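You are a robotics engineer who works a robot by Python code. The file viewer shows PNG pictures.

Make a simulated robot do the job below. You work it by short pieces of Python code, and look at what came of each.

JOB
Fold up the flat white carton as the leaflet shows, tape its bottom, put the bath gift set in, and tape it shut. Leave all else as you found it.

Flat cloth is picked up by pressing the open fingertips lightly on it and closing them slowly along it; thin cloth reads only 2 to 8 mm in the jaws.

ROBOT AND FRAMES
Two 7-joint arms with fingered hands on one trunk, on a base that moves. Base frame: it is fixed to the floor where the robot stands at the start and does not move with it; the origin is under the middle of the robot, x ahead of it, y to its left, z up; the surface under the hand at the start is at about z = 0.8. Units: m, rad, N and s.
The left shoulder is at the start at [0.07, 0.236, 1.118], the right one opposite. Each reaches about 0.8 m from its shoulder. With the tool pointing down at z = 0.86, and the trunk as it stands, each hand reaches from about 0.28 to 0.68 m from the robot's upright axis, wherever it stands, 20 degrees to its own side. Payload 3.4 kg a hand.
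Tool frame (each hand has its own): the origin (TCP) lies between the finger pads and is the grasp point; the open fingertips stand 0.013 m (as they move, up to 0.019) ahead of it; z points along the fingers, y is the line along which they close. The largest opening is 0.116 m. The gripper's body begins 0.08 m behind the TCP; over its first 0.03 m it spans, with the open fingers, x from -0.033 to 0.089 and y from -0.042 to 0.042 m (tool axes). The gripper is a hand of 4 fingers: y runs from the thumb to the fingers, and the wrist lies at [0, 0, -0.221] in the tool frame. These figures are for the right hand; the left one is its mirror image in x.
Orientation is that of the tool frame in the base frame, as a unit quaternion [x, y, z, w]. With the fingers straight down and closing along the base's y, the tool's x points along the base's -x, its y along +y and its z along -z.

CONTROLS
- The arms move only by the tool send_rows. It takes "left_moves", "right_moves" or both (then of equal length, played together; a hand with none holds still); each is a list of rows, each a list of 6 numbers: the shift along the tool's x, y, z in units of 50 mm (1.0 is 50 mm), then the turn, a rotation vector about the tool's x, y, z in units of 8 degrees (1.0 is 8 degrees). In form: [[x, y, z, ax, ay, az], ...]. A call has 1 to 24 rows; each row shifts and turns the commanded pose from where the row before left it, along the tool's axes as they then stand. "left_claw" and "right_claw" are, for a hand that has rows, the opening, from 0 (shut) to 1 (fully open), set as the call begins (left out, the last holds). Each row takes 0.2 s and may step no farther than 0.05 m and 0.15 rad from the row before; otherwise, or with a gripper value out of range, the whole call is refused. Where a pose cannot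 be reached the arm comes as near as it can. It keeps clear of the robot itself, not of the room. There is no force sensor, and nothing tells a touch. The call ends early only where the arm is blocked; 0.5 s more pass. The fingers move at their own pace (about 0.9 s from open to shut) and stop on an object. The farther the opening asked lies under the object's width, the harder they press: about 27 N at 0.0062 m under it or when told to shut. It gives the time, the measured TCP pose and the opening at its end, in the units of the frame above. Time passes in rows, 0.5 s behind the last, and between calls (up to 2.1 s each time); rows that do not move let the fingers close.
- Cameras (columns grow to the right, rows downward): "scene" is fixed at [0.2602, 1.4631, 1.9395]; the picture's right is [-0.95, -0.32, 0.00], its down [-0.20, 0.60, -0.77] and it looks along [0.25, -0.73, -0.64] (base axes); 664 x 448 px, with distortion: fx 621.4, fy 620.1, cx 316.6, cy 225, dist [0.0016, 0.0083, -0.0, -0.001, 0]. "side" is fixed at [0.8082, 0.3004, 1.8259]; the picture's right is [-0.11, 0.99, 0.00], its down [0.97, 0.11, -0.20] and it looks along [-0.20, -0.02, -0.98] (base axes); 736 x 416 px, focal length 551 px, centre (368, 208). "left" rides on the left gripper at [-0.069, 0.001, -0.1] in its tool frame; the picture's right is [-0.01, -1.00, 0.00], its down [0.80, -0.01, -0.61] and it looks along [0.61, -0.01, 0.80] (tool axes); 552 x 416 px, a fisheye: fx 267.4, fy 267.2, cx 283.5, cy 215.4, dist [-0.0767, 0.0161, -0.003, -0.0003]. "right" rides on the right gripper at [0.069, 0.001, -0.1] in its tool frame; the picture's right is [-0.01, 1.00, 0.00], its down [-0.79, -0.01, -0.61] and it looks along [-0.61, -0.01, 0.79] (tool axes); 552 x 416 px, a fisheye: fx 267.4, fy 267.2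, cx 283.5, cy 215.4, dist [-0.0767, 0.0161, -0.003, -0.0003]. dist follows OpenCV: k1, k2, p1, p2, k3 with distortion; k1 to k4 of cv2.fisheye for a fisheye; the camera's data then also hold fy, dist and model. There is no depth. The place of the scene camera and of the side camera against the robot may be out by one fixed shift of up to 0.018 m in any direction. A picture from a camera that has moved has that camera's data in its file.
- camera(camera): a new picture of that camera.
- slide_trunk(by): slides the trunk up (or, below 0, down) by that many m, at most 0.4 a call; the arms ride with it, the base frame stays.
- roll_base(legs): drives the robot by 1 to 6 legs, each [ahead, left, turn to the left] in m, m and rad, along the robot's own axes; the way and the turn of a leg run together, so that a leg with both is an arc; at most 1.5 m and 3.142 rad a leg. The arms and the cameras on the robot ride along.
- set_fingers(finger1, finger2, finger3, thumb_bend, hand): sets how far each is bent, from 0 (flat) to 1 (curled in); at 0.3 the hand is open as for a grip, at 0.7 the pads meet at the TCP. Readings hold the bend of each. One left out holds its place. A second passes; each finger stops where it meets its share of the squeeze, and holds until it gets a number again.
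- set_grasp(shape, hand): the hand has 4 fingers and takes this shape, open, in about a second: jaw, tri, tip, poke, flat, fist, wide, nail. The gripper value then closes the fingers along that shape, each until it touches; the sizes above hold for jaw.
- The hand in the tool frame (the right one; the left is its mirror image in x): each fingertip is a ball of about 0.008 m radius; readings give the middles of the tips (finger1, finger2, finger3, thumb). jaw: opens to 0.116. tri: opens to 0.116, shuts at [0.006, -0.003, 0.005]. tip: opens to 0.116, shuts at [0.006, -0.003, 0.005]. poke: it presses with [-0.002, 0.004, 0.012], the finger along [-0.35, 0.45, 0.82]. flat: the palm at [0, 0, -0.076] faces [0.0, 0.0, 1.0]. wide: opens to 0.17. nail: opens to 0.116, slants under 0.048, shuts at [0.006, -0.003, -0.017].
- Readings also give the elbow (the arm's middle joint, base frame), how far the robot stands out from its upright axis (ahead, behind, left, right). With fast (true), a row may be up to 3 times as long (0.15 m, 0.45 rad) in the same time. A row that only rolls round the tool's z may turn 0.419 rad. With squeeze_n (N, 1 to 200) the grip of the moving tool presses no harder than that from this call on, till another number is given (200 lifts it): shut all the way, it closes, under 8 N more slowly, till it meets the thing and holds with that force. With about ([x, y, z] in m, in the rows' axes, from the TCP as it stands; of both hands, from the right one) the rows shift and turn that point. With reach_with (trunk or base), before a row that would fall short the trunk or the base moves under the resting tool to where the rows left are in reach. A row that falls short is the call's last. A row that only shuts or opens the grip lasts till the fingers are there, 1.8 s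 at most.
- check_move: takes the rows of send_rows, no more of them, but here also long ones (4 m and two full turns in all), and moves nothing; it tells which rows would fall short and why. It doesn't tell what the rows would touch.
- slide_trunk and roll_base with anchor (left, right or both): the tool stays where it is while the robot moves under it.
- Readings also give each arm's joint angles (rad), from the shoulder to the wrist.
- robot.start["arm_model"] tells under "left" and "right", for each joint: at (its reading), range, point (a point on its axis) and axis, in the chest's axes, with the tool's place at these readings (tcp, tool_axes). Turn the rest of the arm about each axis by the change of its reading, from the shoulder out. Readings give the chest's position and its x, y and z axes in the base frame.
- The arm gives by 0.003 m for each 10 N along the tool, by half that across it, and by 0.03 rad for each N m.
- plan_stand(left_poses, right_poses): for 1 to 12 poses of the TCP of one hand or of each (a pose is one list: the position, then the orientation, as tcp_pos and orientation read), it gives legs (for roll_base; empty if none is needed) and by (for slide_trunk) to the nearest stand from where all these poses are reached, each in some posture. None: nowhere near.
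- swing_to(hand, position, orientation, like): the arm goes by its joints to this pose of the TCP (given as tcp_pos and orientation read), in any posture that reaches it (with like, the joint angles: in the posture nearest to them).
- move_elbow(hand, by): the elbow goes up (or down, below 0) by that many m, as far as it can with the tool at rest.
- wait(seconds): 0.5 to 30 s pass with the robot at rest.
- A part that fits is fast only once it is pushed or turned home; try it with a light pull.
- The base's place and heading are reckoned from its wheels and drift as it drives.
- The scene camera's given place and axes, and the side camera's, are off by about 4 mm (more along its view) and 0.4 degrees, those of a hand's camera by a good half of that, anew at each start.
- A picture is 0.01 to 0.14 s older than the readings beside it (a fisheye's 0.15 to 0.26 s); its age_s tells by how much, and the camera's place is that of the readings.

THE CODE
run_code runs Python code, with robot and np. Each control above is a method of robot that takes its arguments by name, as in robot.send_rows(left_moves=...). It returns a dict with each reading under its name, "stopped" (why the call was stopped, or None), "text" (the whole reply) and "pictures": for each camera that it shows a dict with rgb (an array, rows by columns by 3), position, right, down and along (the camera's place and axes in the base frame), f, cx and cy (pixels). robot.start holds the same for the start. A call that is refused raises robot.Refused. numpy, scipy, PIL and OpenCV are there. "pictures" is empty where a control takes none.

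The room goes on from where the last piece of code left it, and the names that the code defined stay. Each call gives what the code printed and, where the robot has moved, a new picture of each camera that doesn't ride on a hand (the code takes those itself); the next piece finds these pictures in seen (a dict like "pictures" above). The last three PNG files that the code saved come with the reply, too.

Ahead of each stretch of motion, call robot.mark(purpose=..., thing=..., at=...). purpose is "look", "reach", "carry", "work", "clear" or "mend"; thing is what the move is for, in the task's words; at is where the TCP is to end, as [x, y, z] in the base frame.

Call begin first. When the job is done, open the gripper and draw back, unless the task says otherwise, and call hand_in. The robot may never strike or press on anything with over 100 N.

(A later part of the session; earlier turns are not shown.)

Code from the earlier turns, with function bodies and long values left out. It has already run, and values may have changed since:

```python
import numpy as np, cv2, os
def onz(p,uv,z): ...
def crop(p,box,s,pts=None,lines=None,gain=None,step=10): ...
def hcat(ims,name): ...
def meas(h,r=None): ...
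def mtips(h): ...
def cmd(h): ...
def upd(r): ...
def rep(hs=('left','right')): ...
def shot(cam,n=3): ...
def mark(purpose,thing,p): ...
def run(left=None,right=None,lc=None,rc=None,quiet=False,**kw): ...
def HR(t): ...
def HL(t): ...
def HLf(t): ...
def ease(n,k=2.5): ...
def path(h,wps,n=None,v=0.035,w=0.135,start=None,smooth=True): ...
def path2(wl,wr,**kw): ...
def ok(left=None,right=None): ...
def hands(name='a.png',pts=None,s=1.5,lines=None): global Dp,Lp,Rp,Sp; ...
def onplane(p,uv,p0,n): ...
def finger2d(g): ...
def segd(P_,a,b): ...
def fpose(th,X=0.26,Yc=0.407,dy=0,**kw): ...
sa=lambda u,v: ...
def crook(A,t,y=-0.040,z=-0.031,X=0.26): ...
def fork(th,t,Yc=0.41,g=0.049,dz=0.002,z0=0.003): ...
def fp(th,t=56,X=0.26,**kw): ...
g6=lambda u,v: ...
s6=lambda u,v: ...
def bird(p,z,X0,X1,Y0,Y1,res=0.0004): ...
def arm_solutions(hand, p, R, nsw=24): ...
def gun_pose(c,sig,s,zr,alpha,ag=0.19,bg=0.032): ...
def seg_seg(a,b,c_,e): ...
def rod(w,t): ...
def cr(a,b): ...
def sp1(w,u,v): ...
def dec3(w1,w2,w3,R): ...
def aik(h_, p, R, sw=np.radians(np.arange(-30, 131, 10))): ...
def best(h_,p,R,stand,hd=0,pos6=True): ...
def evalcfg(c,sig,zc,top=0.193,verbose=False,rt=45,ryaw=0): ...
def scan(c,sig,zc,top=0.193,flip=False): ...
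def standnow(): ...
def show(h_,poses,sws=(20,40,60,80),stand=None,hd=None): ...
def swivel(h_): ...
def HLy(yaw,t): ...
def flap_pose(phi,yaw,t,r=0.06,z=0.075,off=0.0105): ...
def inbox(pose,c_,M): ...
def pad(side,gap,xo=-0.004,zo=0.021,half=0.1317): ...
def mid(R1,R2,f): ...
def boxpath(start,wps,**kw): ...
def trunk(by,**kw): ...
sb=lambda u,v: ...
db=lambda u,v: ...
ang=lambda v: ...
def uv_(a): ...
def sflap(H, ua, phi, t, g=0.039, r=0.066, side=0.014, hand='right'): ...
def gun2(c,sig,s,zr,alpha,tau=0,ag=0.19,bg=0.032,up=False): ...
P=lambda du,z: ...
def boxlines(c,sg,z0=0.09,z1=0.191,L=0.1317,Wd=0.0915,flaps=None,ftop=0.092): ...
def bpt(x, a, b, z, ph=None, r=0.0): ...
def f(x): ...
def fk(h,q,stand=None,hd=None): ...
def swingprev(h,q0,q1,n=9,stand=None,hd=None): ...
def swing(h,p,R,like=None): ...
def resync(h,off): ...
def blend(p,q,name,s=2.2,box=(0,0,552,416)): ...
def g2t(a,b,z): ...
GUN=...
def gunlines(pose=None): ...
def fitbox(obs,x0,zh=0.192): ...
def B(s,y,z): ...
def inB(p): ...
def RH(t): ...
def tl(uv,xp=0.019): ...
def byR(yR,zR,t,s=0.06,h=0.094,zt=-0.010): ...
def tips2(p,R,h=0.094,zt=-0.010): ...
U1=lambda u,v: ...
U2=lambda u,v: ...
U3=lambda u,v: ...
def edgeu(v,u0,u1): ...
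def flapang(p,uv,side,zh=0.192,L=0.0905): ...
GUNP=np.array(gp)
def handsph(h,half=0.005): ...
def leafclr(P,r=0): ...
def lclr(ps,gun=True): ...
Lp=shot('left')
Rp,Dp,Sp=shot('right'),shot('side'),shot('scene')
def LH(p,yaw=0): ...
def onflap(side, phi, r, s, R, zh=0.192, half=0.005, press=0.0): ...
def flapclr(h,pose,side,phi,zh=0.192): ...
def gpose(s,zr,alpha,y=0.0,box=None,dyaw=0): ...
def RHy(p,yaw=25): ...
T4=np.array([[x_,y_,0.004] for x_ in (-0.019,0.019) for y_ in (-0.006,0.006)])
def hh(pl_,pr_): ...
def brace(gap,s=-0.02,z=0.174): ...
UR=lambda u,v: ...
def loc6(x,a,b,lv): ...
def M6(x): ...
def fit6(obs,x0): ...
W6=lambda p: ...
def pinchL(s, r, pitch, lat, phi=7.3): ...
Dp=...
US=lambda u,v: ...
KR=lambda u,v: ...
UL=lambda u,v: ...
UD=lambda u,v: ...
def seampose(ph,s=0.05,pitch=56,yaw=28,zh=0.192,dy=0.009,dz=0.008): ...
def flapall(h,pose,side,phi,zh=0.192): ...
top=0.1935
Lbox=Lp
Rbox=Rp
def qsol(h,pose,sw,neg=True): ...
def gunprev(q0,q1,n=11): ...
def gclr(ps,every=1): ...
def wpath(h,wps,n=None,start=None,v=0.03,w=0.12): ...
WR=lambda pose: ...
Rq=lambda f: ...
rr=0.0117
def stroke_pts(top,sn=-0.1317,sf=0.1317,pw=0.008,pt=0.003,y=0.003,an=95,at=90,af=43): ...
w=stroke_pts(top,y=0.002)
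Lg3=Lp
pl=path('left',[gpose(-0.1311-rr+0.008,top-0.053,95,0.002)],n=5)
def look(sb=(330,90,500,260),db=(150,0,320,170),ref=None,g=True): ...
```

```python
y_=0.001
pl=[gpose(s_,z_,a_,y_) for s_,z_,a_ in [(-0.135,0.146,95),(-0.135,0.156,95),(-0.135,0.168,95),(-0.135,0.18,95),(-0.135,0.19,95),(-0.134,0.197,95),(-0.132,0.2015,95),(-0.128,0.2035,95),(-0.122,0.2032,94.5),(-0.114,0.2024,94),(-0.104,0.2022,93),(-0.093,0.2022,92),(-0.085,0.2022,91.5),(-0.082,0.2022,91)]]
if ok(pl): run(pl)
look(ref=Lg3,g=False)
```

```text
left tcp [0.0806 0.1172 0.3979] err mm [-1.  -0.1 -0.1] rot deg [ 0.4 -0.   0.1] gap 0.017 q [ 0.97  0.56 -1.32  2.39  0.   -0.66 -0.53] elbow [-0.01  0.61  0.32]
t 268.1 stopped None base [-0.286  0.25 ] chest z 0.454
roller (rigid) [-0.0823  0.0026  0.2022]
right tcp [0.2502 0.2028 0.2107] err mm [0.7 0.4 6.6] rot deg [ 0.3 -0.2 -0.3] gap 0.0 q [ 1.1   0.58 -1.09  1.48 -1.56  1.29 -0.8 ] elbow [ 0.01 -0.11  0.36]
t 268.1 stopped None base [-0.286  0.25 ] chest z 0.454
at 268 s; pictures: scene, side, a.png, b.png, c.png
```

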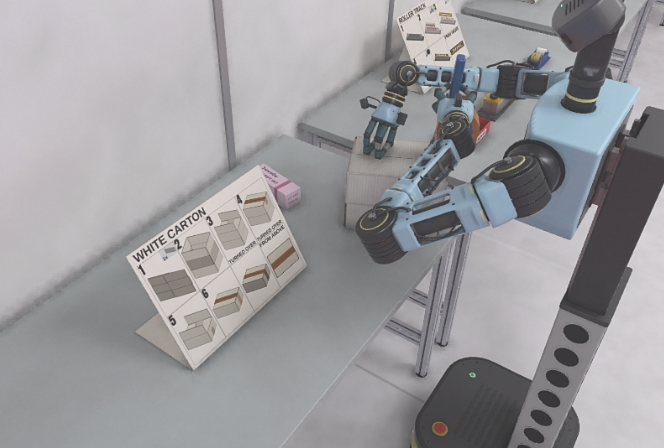

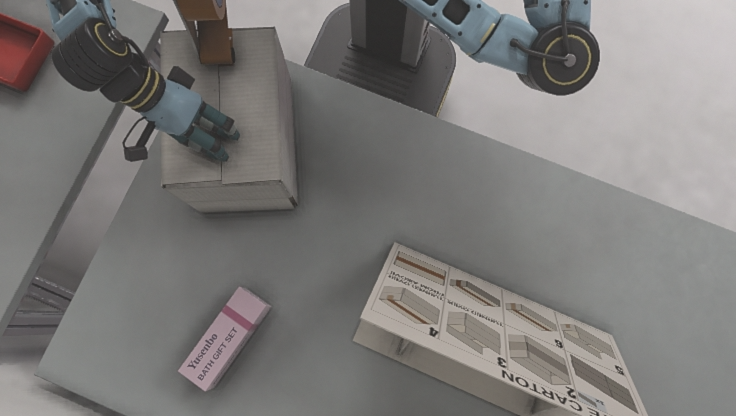

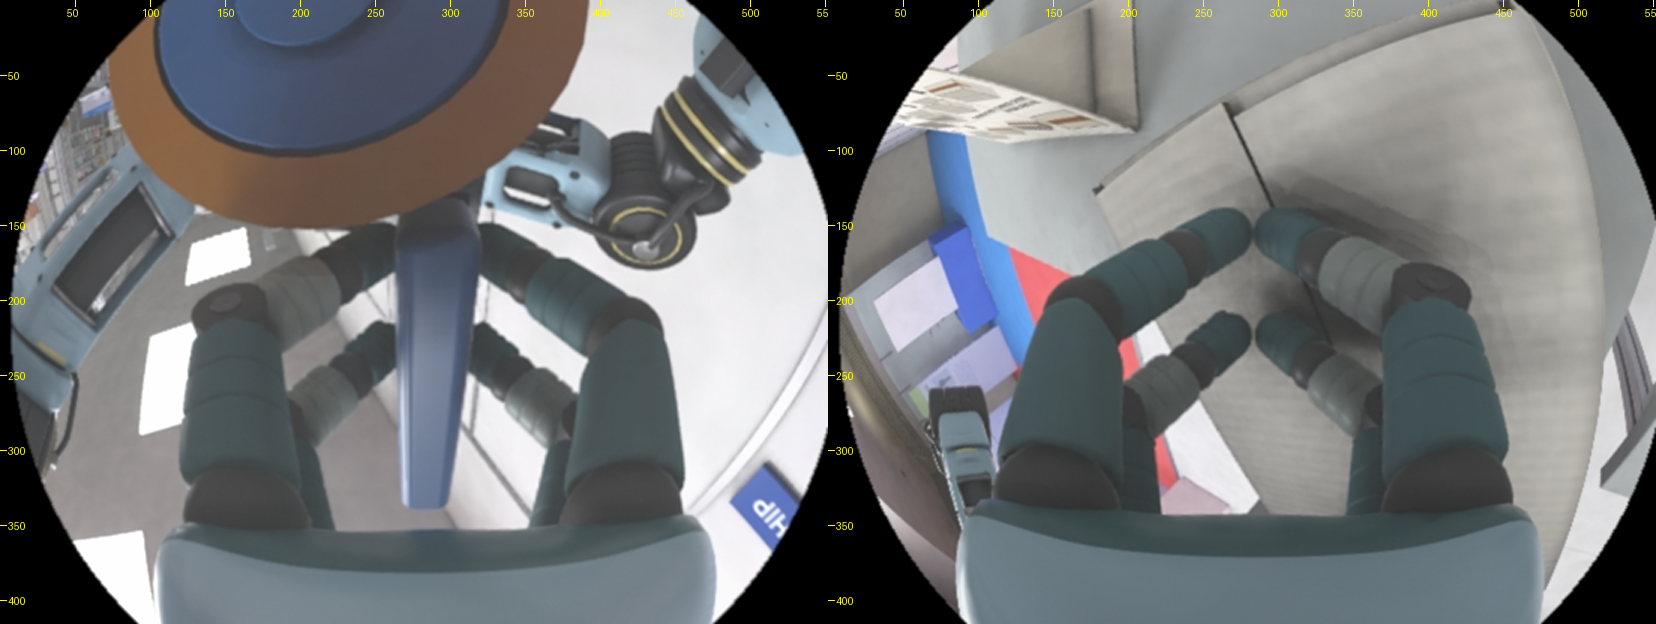

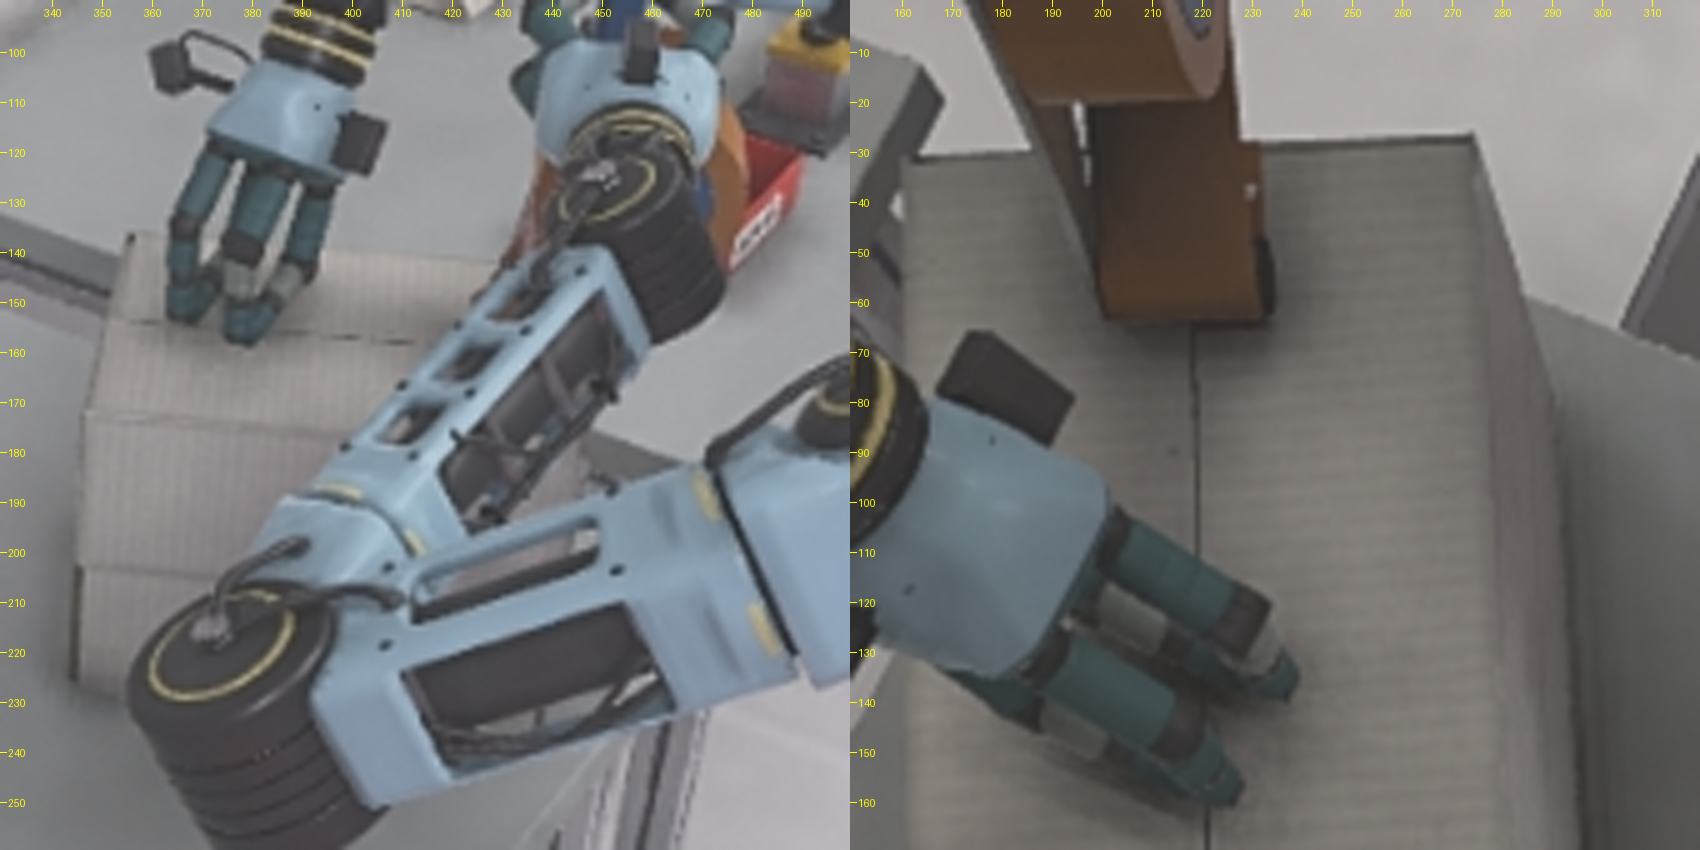

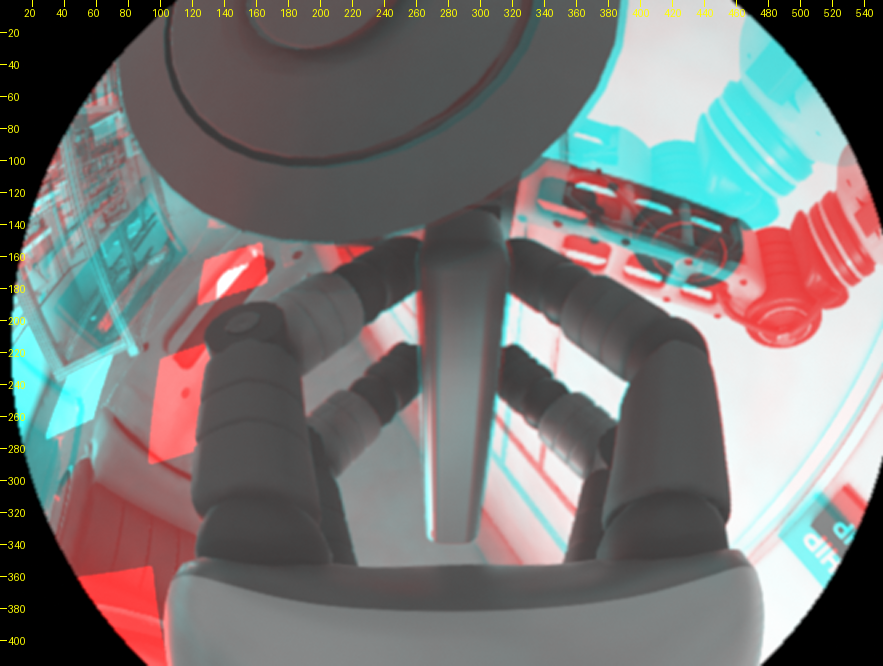

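```python
Dz=shot('side',n=8)
hcat([crop(Dz,(175,0,255,80),11,gain=True),crop(Sp,(400,120,470,200),11,gain=True)],'b.png')
```

```text
at 268 s; pictures: b.png
```

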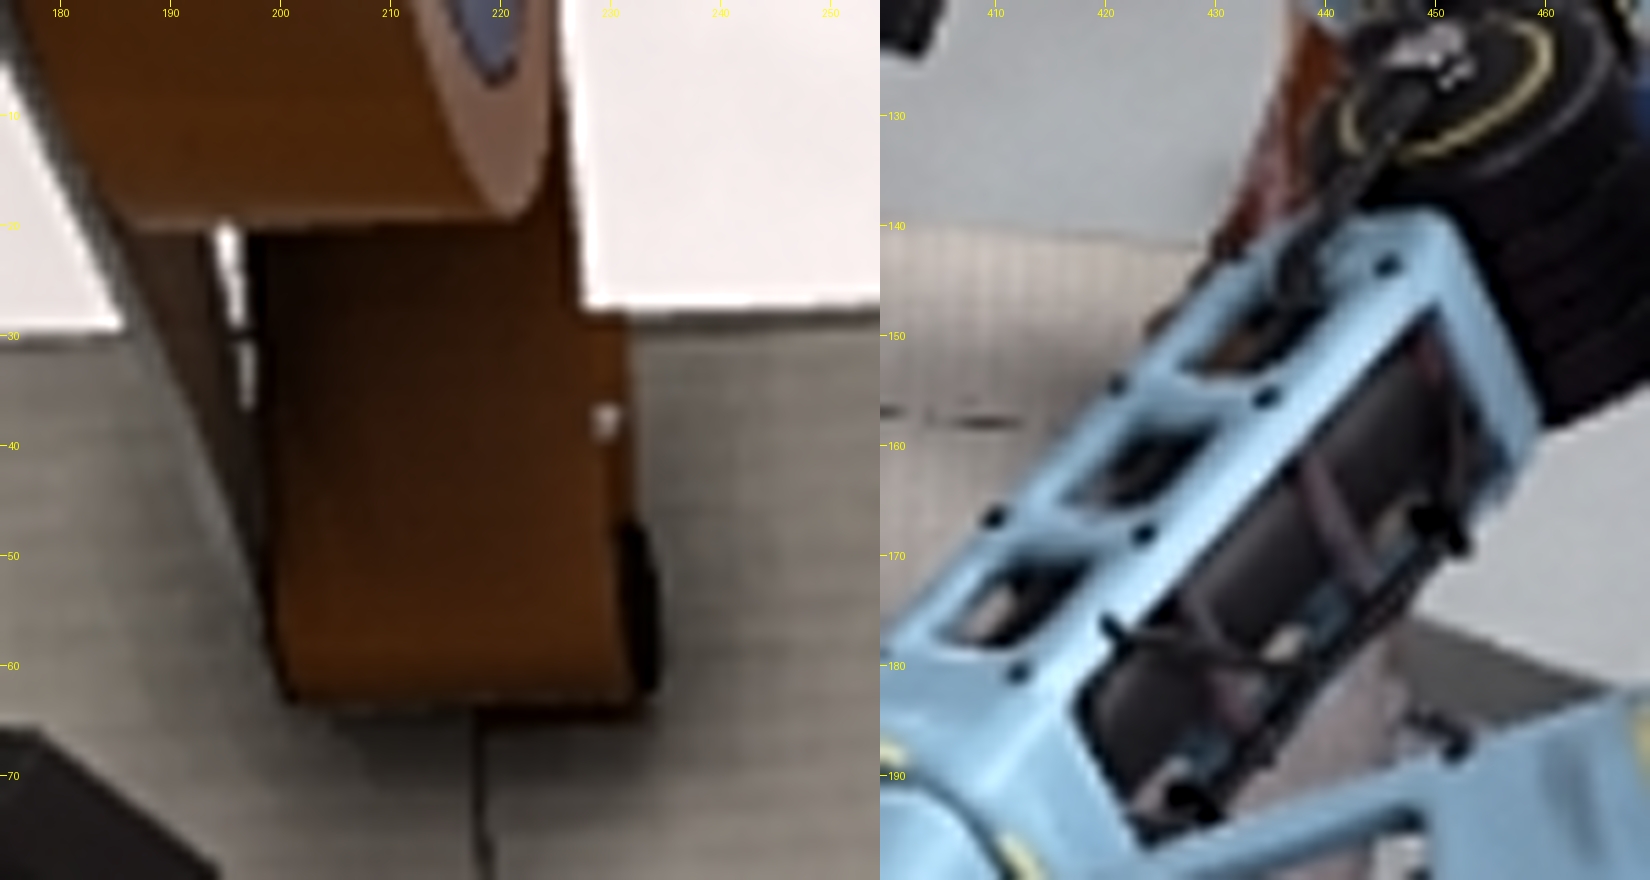

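```python
pl=[gpose(s_,z_,a_,y_) for s_,z_,a_ in [(-0.079,0.2015,90.5),(-0.07,0.201,89.5),(-0.058,0.2008,88),(-0.049,0.2005,87),(-0.045,0.2005,86.5)]]
q,Q=cmd('right'); qm=meas('right')[0]; print(np.round(inB(qm),4),np.round([inB(t) for t in mtips('right')],4))
RH2=RHy(51,12); tz=(T4@RH2.T)[:,2].min(); print(tz,(T4@Q.T)[:,2].min())
zc=q[2]+(T4@Q.T)[:,2].min()-tz
tgt=B(0.05,-0.071,zc+0.0005)
pr=path('right',[(q+[0,0,0.018],Q),(B(0.055,-0.04,zc+0.026),RHy(53,18)),(B(0.05,-0.071,zc+0.016),RH2),(tgt,RH2)],v=0.018)
print(len(pr),ok(pl),ok(None,pr)); show('right',[pr[-1]],sws=(40,60,80))
def gun_hand(pl_,pr_):
    g=pl_[0]+GUNP@pl_[1].T; Bs=handsph('right'); b=pr_[0]+Bs[:,:3]@pr_[1].T
    return round((np.linalg.norm(g[:,None]-b[None],axis=2)-Bs[:,3][None]).min(),4)
print([gun_hand(pl[-1],x) for x in pr]); print([(gun_hand(x,pr[-1]),hh(x,pr[-1])) for x in stroke_pts(top,y=0.001)])
print(np.round([inB(t) for t in tgt+T4@RH2.T],4))
```

```text
[0.0698 0.0044 0.2107] [[ 0.084  -0.0076  0.2028]
 [ 0.0514  0.0099  0.2016]
 [ 0.0582  0.0218  0.2106]
 [ 0.0911  0.0043  0.2115]]
-0.006884506192126909 -0.00667130771104465
9 True True
[0.266 0.127 0.205] 40:(1.1|1.4 -1.7 1.7) 40:(1.1|-1.7 1.7 -1.4) 60:(1.1|1.7 -1.6 1.8) 60:(1.1|-1.4 1.6 -1.4) 80:(1.1|2.0 -1.4 1.7) 80:(1.1|-1.1 1.4 -1.4)
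[np.float64(0.0267), np.float64(0.0282), np.float64(0.0318), np.float64(0.0419), np.float64(0.0603), np.float64(0.0665), np.float64(0.0678), np.float64(0.0663), np.float64(0.0659)]
[(np.float64(0.1596), np.float64(0.1853)), (np.float64(0.1521), np.float64(0.1994)), (np.float64(0.15), np.float64(0.2008)), (np.float64(0.1377), np.float64(0.1915)), (np.float64(0.0527), np.float64(0.1354)), (np.float64(0.0163), np.float64(0.1137)), (np.float64(0.0397), np.float64(0.1551)), (np.float64(0.058), np.float64(0.1772)), (np.float64(0.0565), np.float64(0.1753)), (np.float64(0.0469), np.float64(0.159)), (np.float64(0.0276), np.float64(0.1299))]
[[ 0.0329 -0.06    0.2054]
 [ 0.031  -0.0691  0.1979]
 [ 0.0701 -0.0679  0.2054]
 [ 0.0681 -0.077   0.1979]]
at 268 s; pictures: scene, side
```

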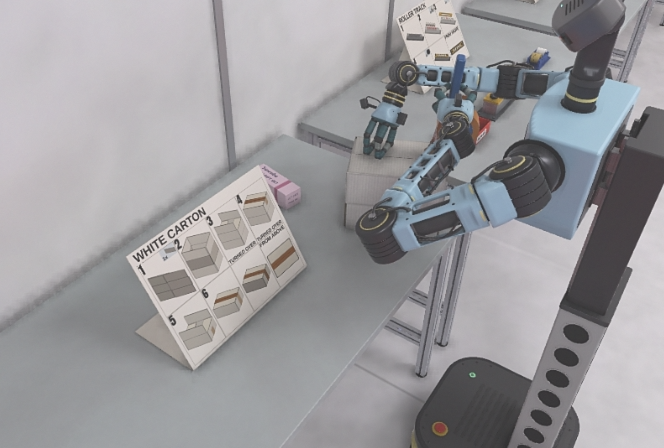

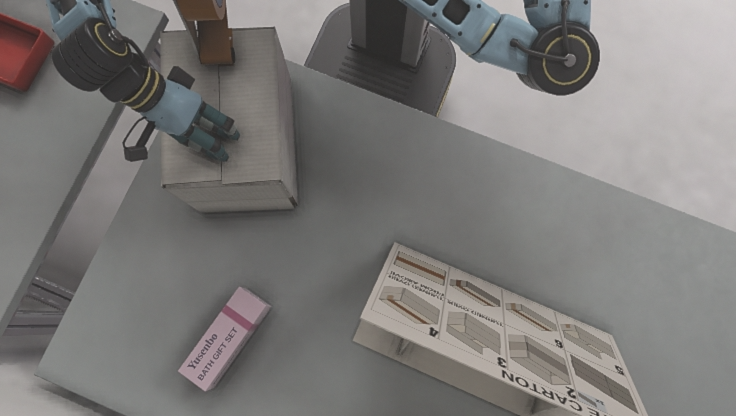

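```python
run(pl,[(q,Q)]*(len(pl)-1)+pr)
look(ref=Lg3,g=False); print(np.round([inB(t) for t in mtips('right')],4))
```

```text
left tcp [0.1287 0.1405 0.4013] err mm [ 0.3 -0.4  2.7] rot deg [ 0.1 -0.1 -0. ] gap 0.0174 q [ 1.01  0.66 -1.26  2.3   0.13 -0.48 -0.49] elbow [-0.01  0.64  0.34]
right tcp [0.2653 0.1253 0.2073] err mm [-1.1 -1.3  2.5] rot deg [ 0.   0.  -0.1] gap 0.0 q [ 1.13  0.58 -1.02  1.13 -1.36  1.53 -1.37] elbow [ 0.01 -0.11  0.36]
t 271.2 stopped None base [-0.286  0.25 ] chest z 0.454
roller (rigid) [-0.0443  0.0007  0.2032]
right tcp [0.2653 0.1253 0.2073] err mm [-1.1 -1.3  2.5] rot deg [ 0.   0.  -0.1] gap 0.0 q [ 1.13  0.58 -1.02  1.13 -1.36  1.53 -1.37] elbow [ 0.01 -0.11  0.36]
t 271.2 stopped None base [-0.286  0.25 ] chest z 0.454
[[ 0.0667 -0.0778  0.2023]
 [ 0.0292 -0.0703  0.2016]
 [ 0.0328 -0.0575  0.2092]
 [ 0.0691 -0.0648  0.2096]]
at 271 s; pictures: scene, side, a.png, b.png, c.png
```

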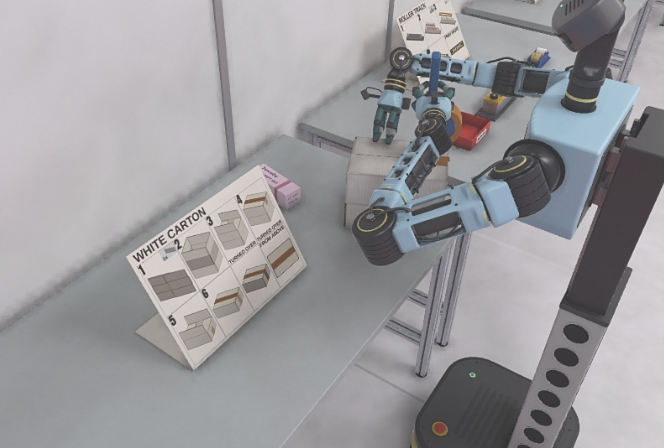

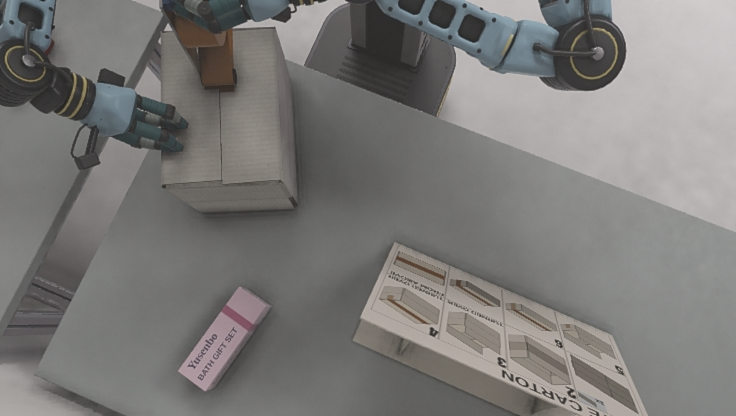

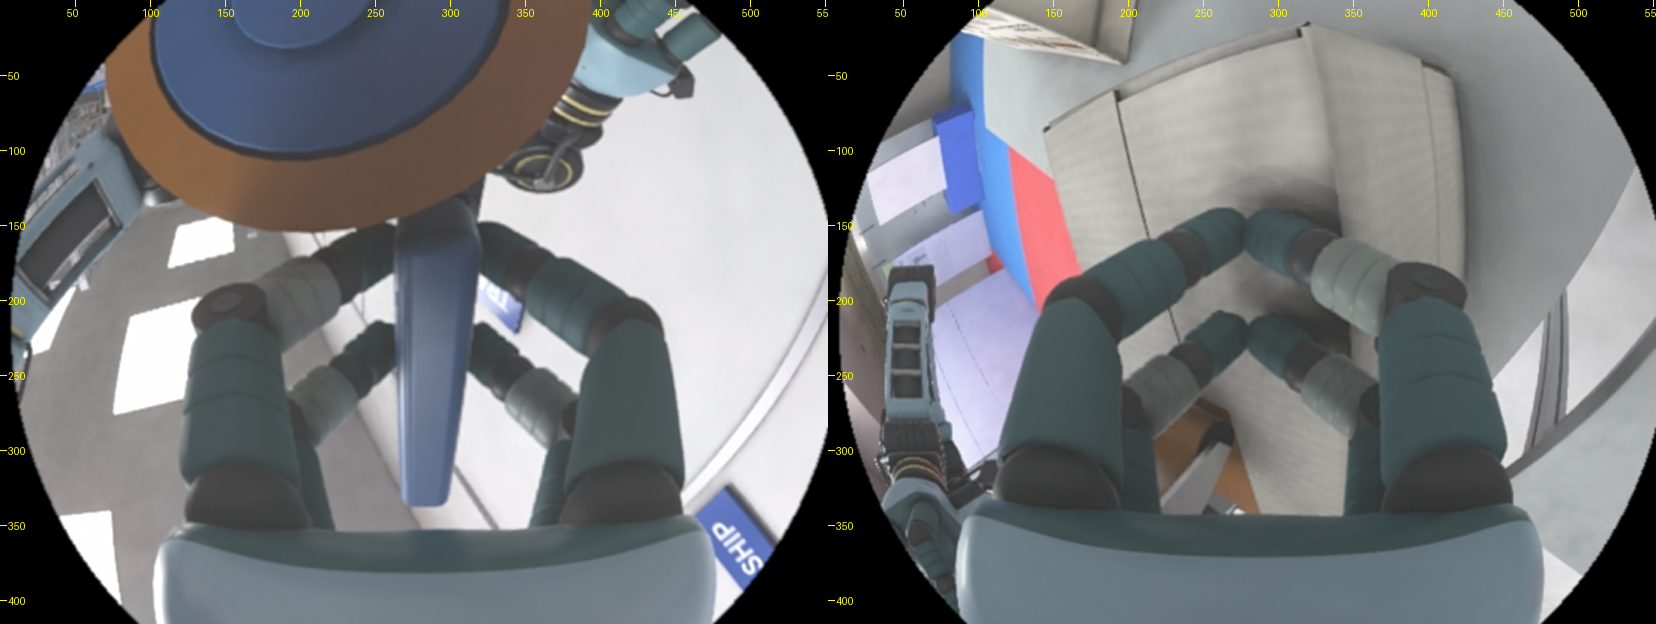

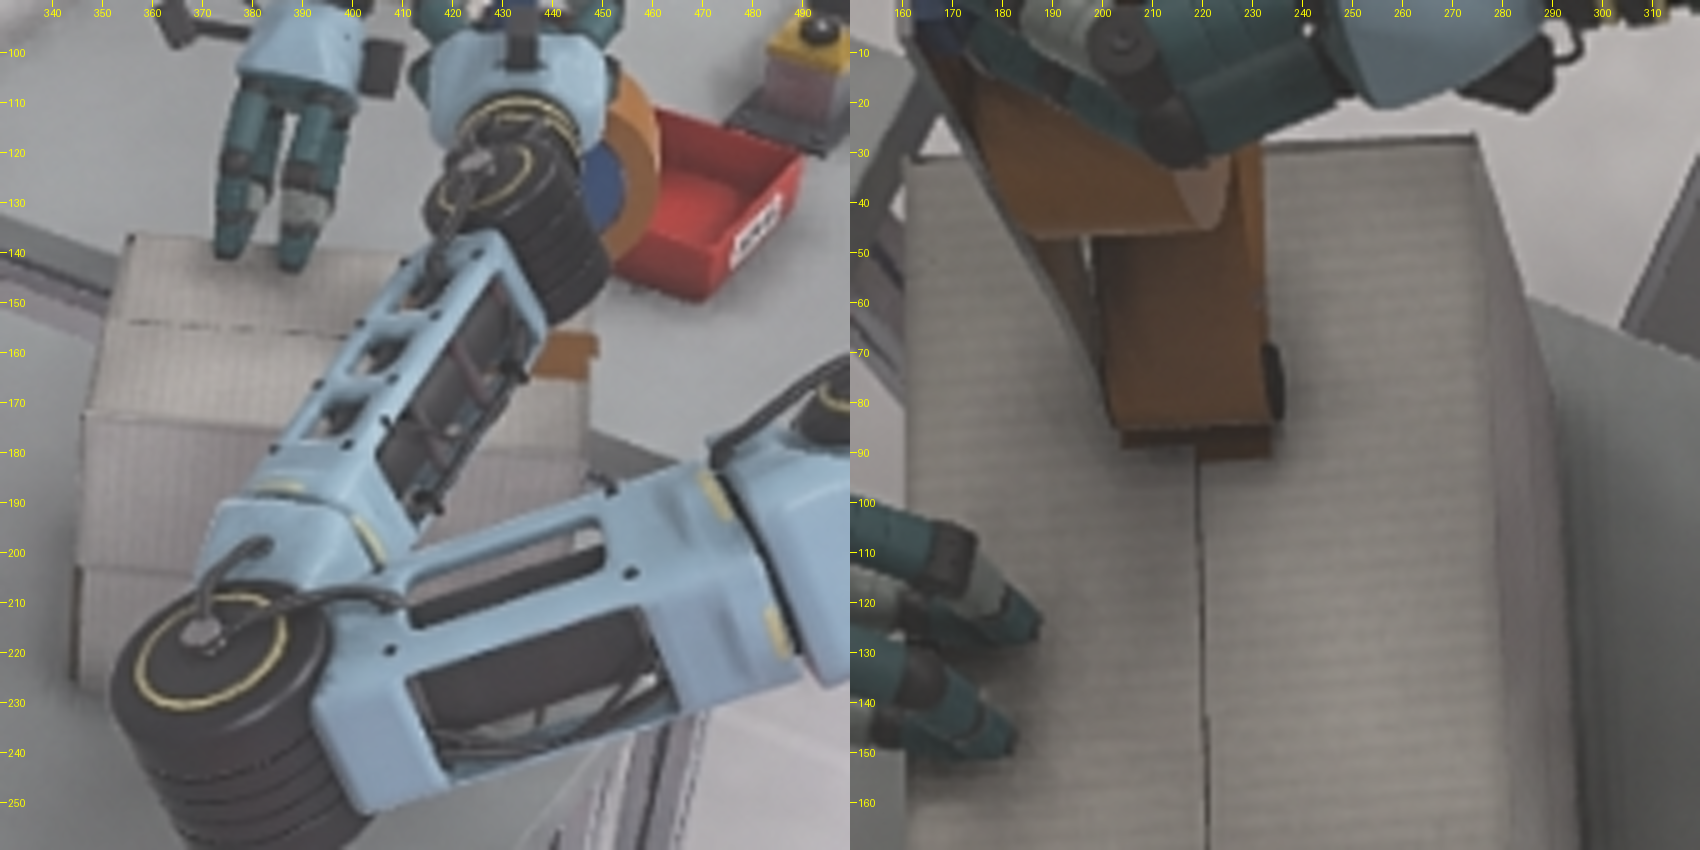

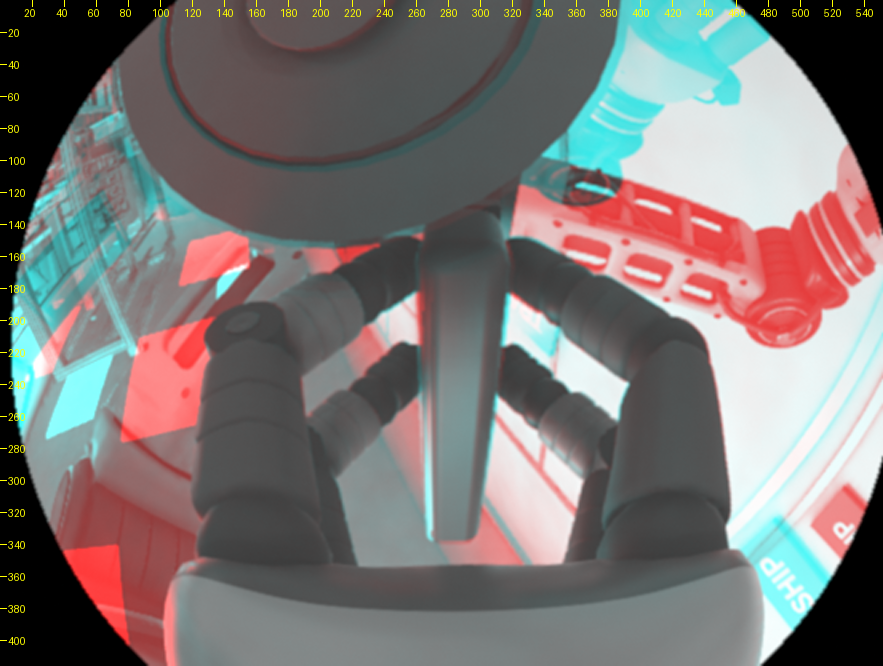

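```python
y_=0.002
w=[gpose(0.0,0.2005,86.5,y_),gpose(0.06,0.2005,82,y_),gpose(0.092,0.2003,66,y_),gpose(0.118,0.1995,45,y_)]
pl=path('left',w,v=0.017,w=0.075); print(len(pl),min(gun_hand(x,meas('right')) for x in pl),lclr(pl).min(1))
if ok(pl): run(pl)
look(sb=(290,70,460,240),db=(150,90,320,260),ref=Lg3,g=False)
```

```text
21 0.0175 [0.095 0.188]
left tcp [0.3961 0.2782 0.3611] err mm [ 0.3  1.7 -1.2] rot deg [-0.3  0.9  0. ] gap 0.0174 q [ 1.57  0.54 -1.89  1.13  0.58  0.61  0.28] elbow [0.03 0.61 0.44]
t 276.5 stopped None base [-0.286  0.25 ] chest z 0.455
roller (rigid) [0.1163 0.0037 0.2002]
right tcp [0.2648 0.1289 0.2089] err mm [-1.6  2.4  4.1] rot deg [ 0. -0.  0.] gap 0.0 q [ 1.13  0.58 -1.02  1.14 -1.36  1.53 -1.37] elbow [ 0.01 -0.11  0.36]
t 276.5 stopped None base [-0.286  0.25 ] chest z 0.455
at 277 s; pictures: scene, side, a.png, b.png, c.png
```

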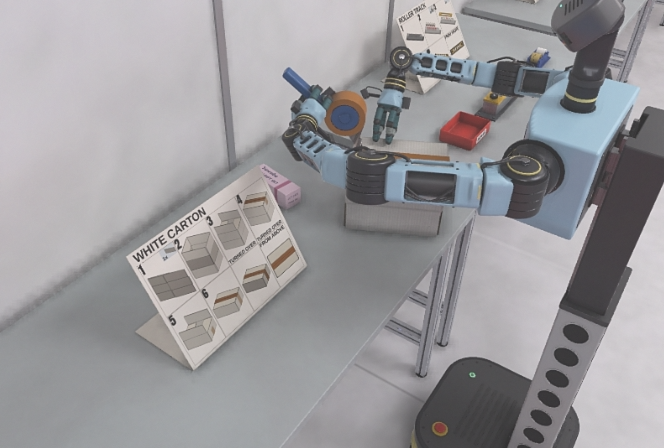

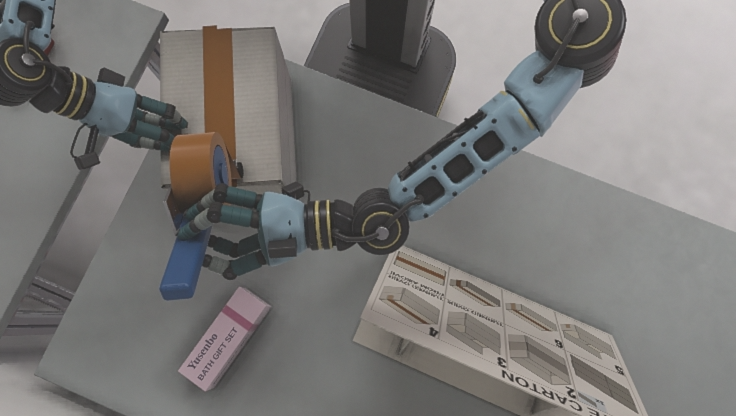

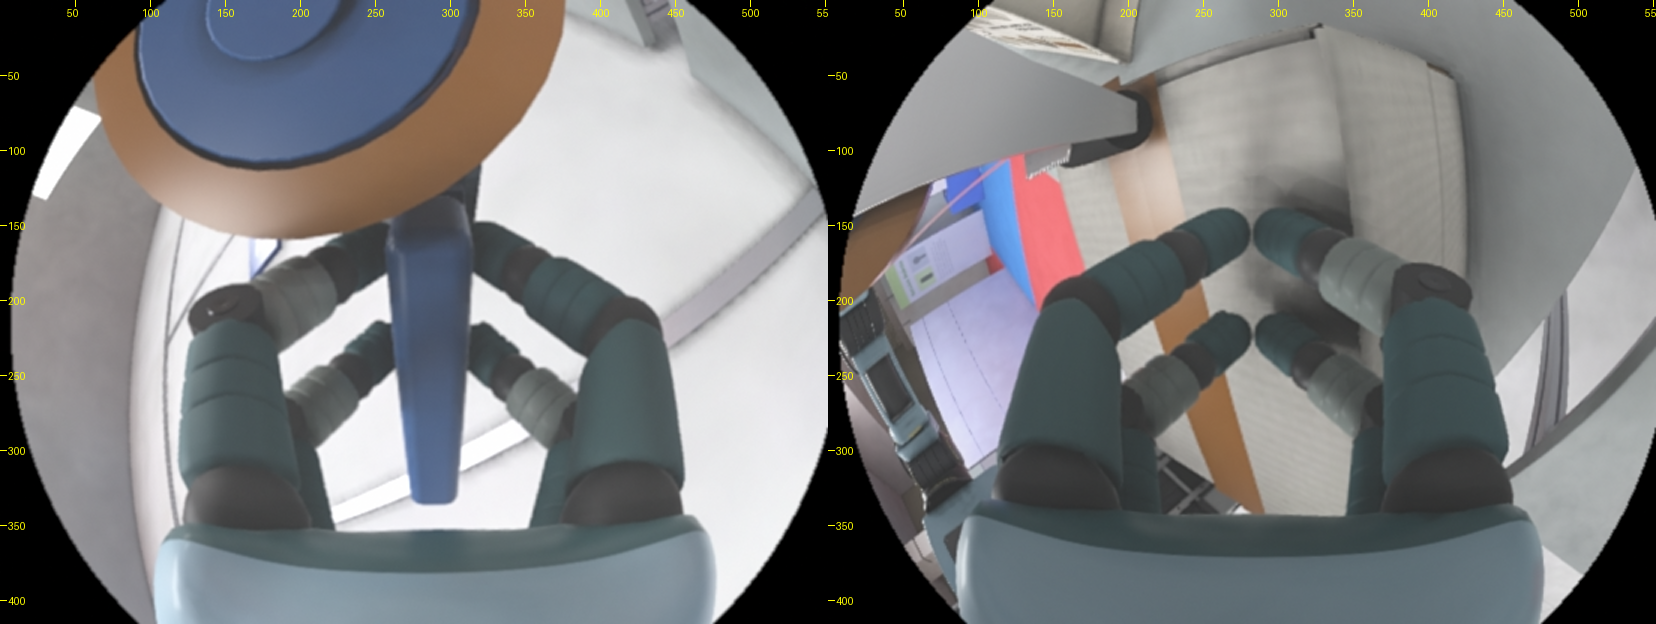

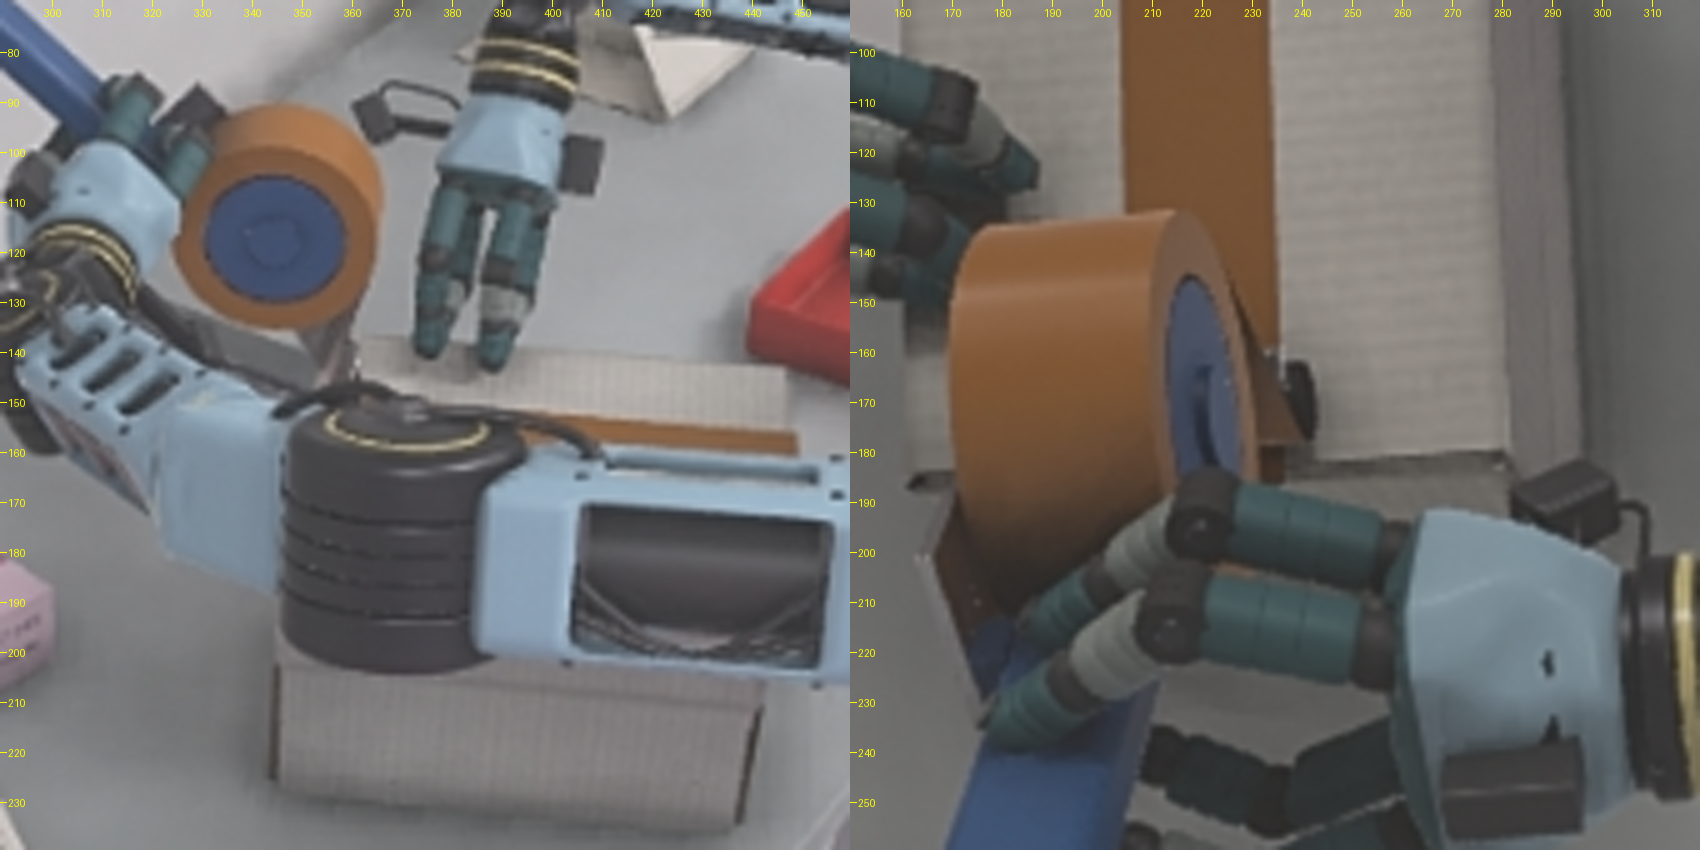

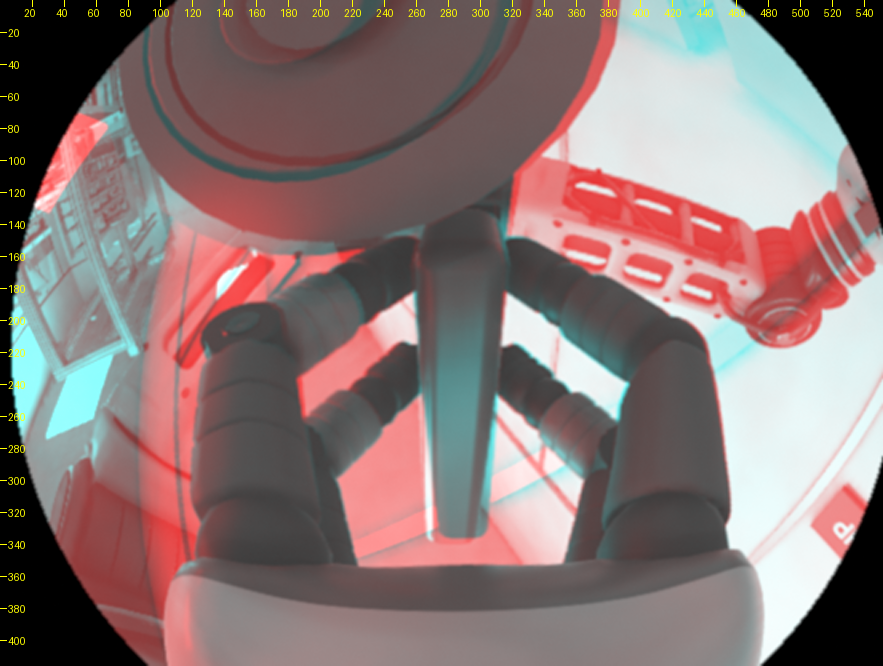

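```python
y_=0.0
pl=[gpose(s_,z_,a_,y_) for s_,z_,a_ in [(0.122,0.1997,44),(0.128,0.2,43),(0.133,0.2003,42.5),(0.137,0.2,42),(0.139,0.1965,42),(0.1385,0.191,42),(0.137,0.184,42),(0.136,0.175,42),(0.136,0.164,42),(0.136,0.153,42),(0.136,0.145,42),(0.136,0.141,42)]]
print(lclr(pl).min(1))
if ok(pl): run(pl)
look(sb=(290,70,460,240),db=(150,90,320,260),ref=Lg3,g=False)
```

```text
[0.04  0.129]
left tcp [0.4189 0.2863 0.2976] err mm [-1.3 -0.2  0. ] rot deg [-2.3  3.8  0.1] gap 0.0153 q [ 1.4   0.38 -1.89  0.77  0.57  0.8   0.38] elbow [0.04 0.57 0.4 ]
t 279.5 stopped None base [-0.286  0.25 ] chest z 0.454
roller (rigid) [ 0.123  -0.0008  0.1511]
right tcp [0.2648 0.1289 0.2092] err mm [-1.6  2.4  4.4] rot deg [ 0.1 -0.2 -0.2] gap 0.0 q [ 1.13  0.58 -1.02  1.14 -1.36  1.53 -1.37] elbow [ 0.01 -0.11  0.36]
t 279.5 stopped None base [-0.286  0.25 ] chest z 0.454
at 280 s; pictures: scene, side, a.png, b.png, c.png
```

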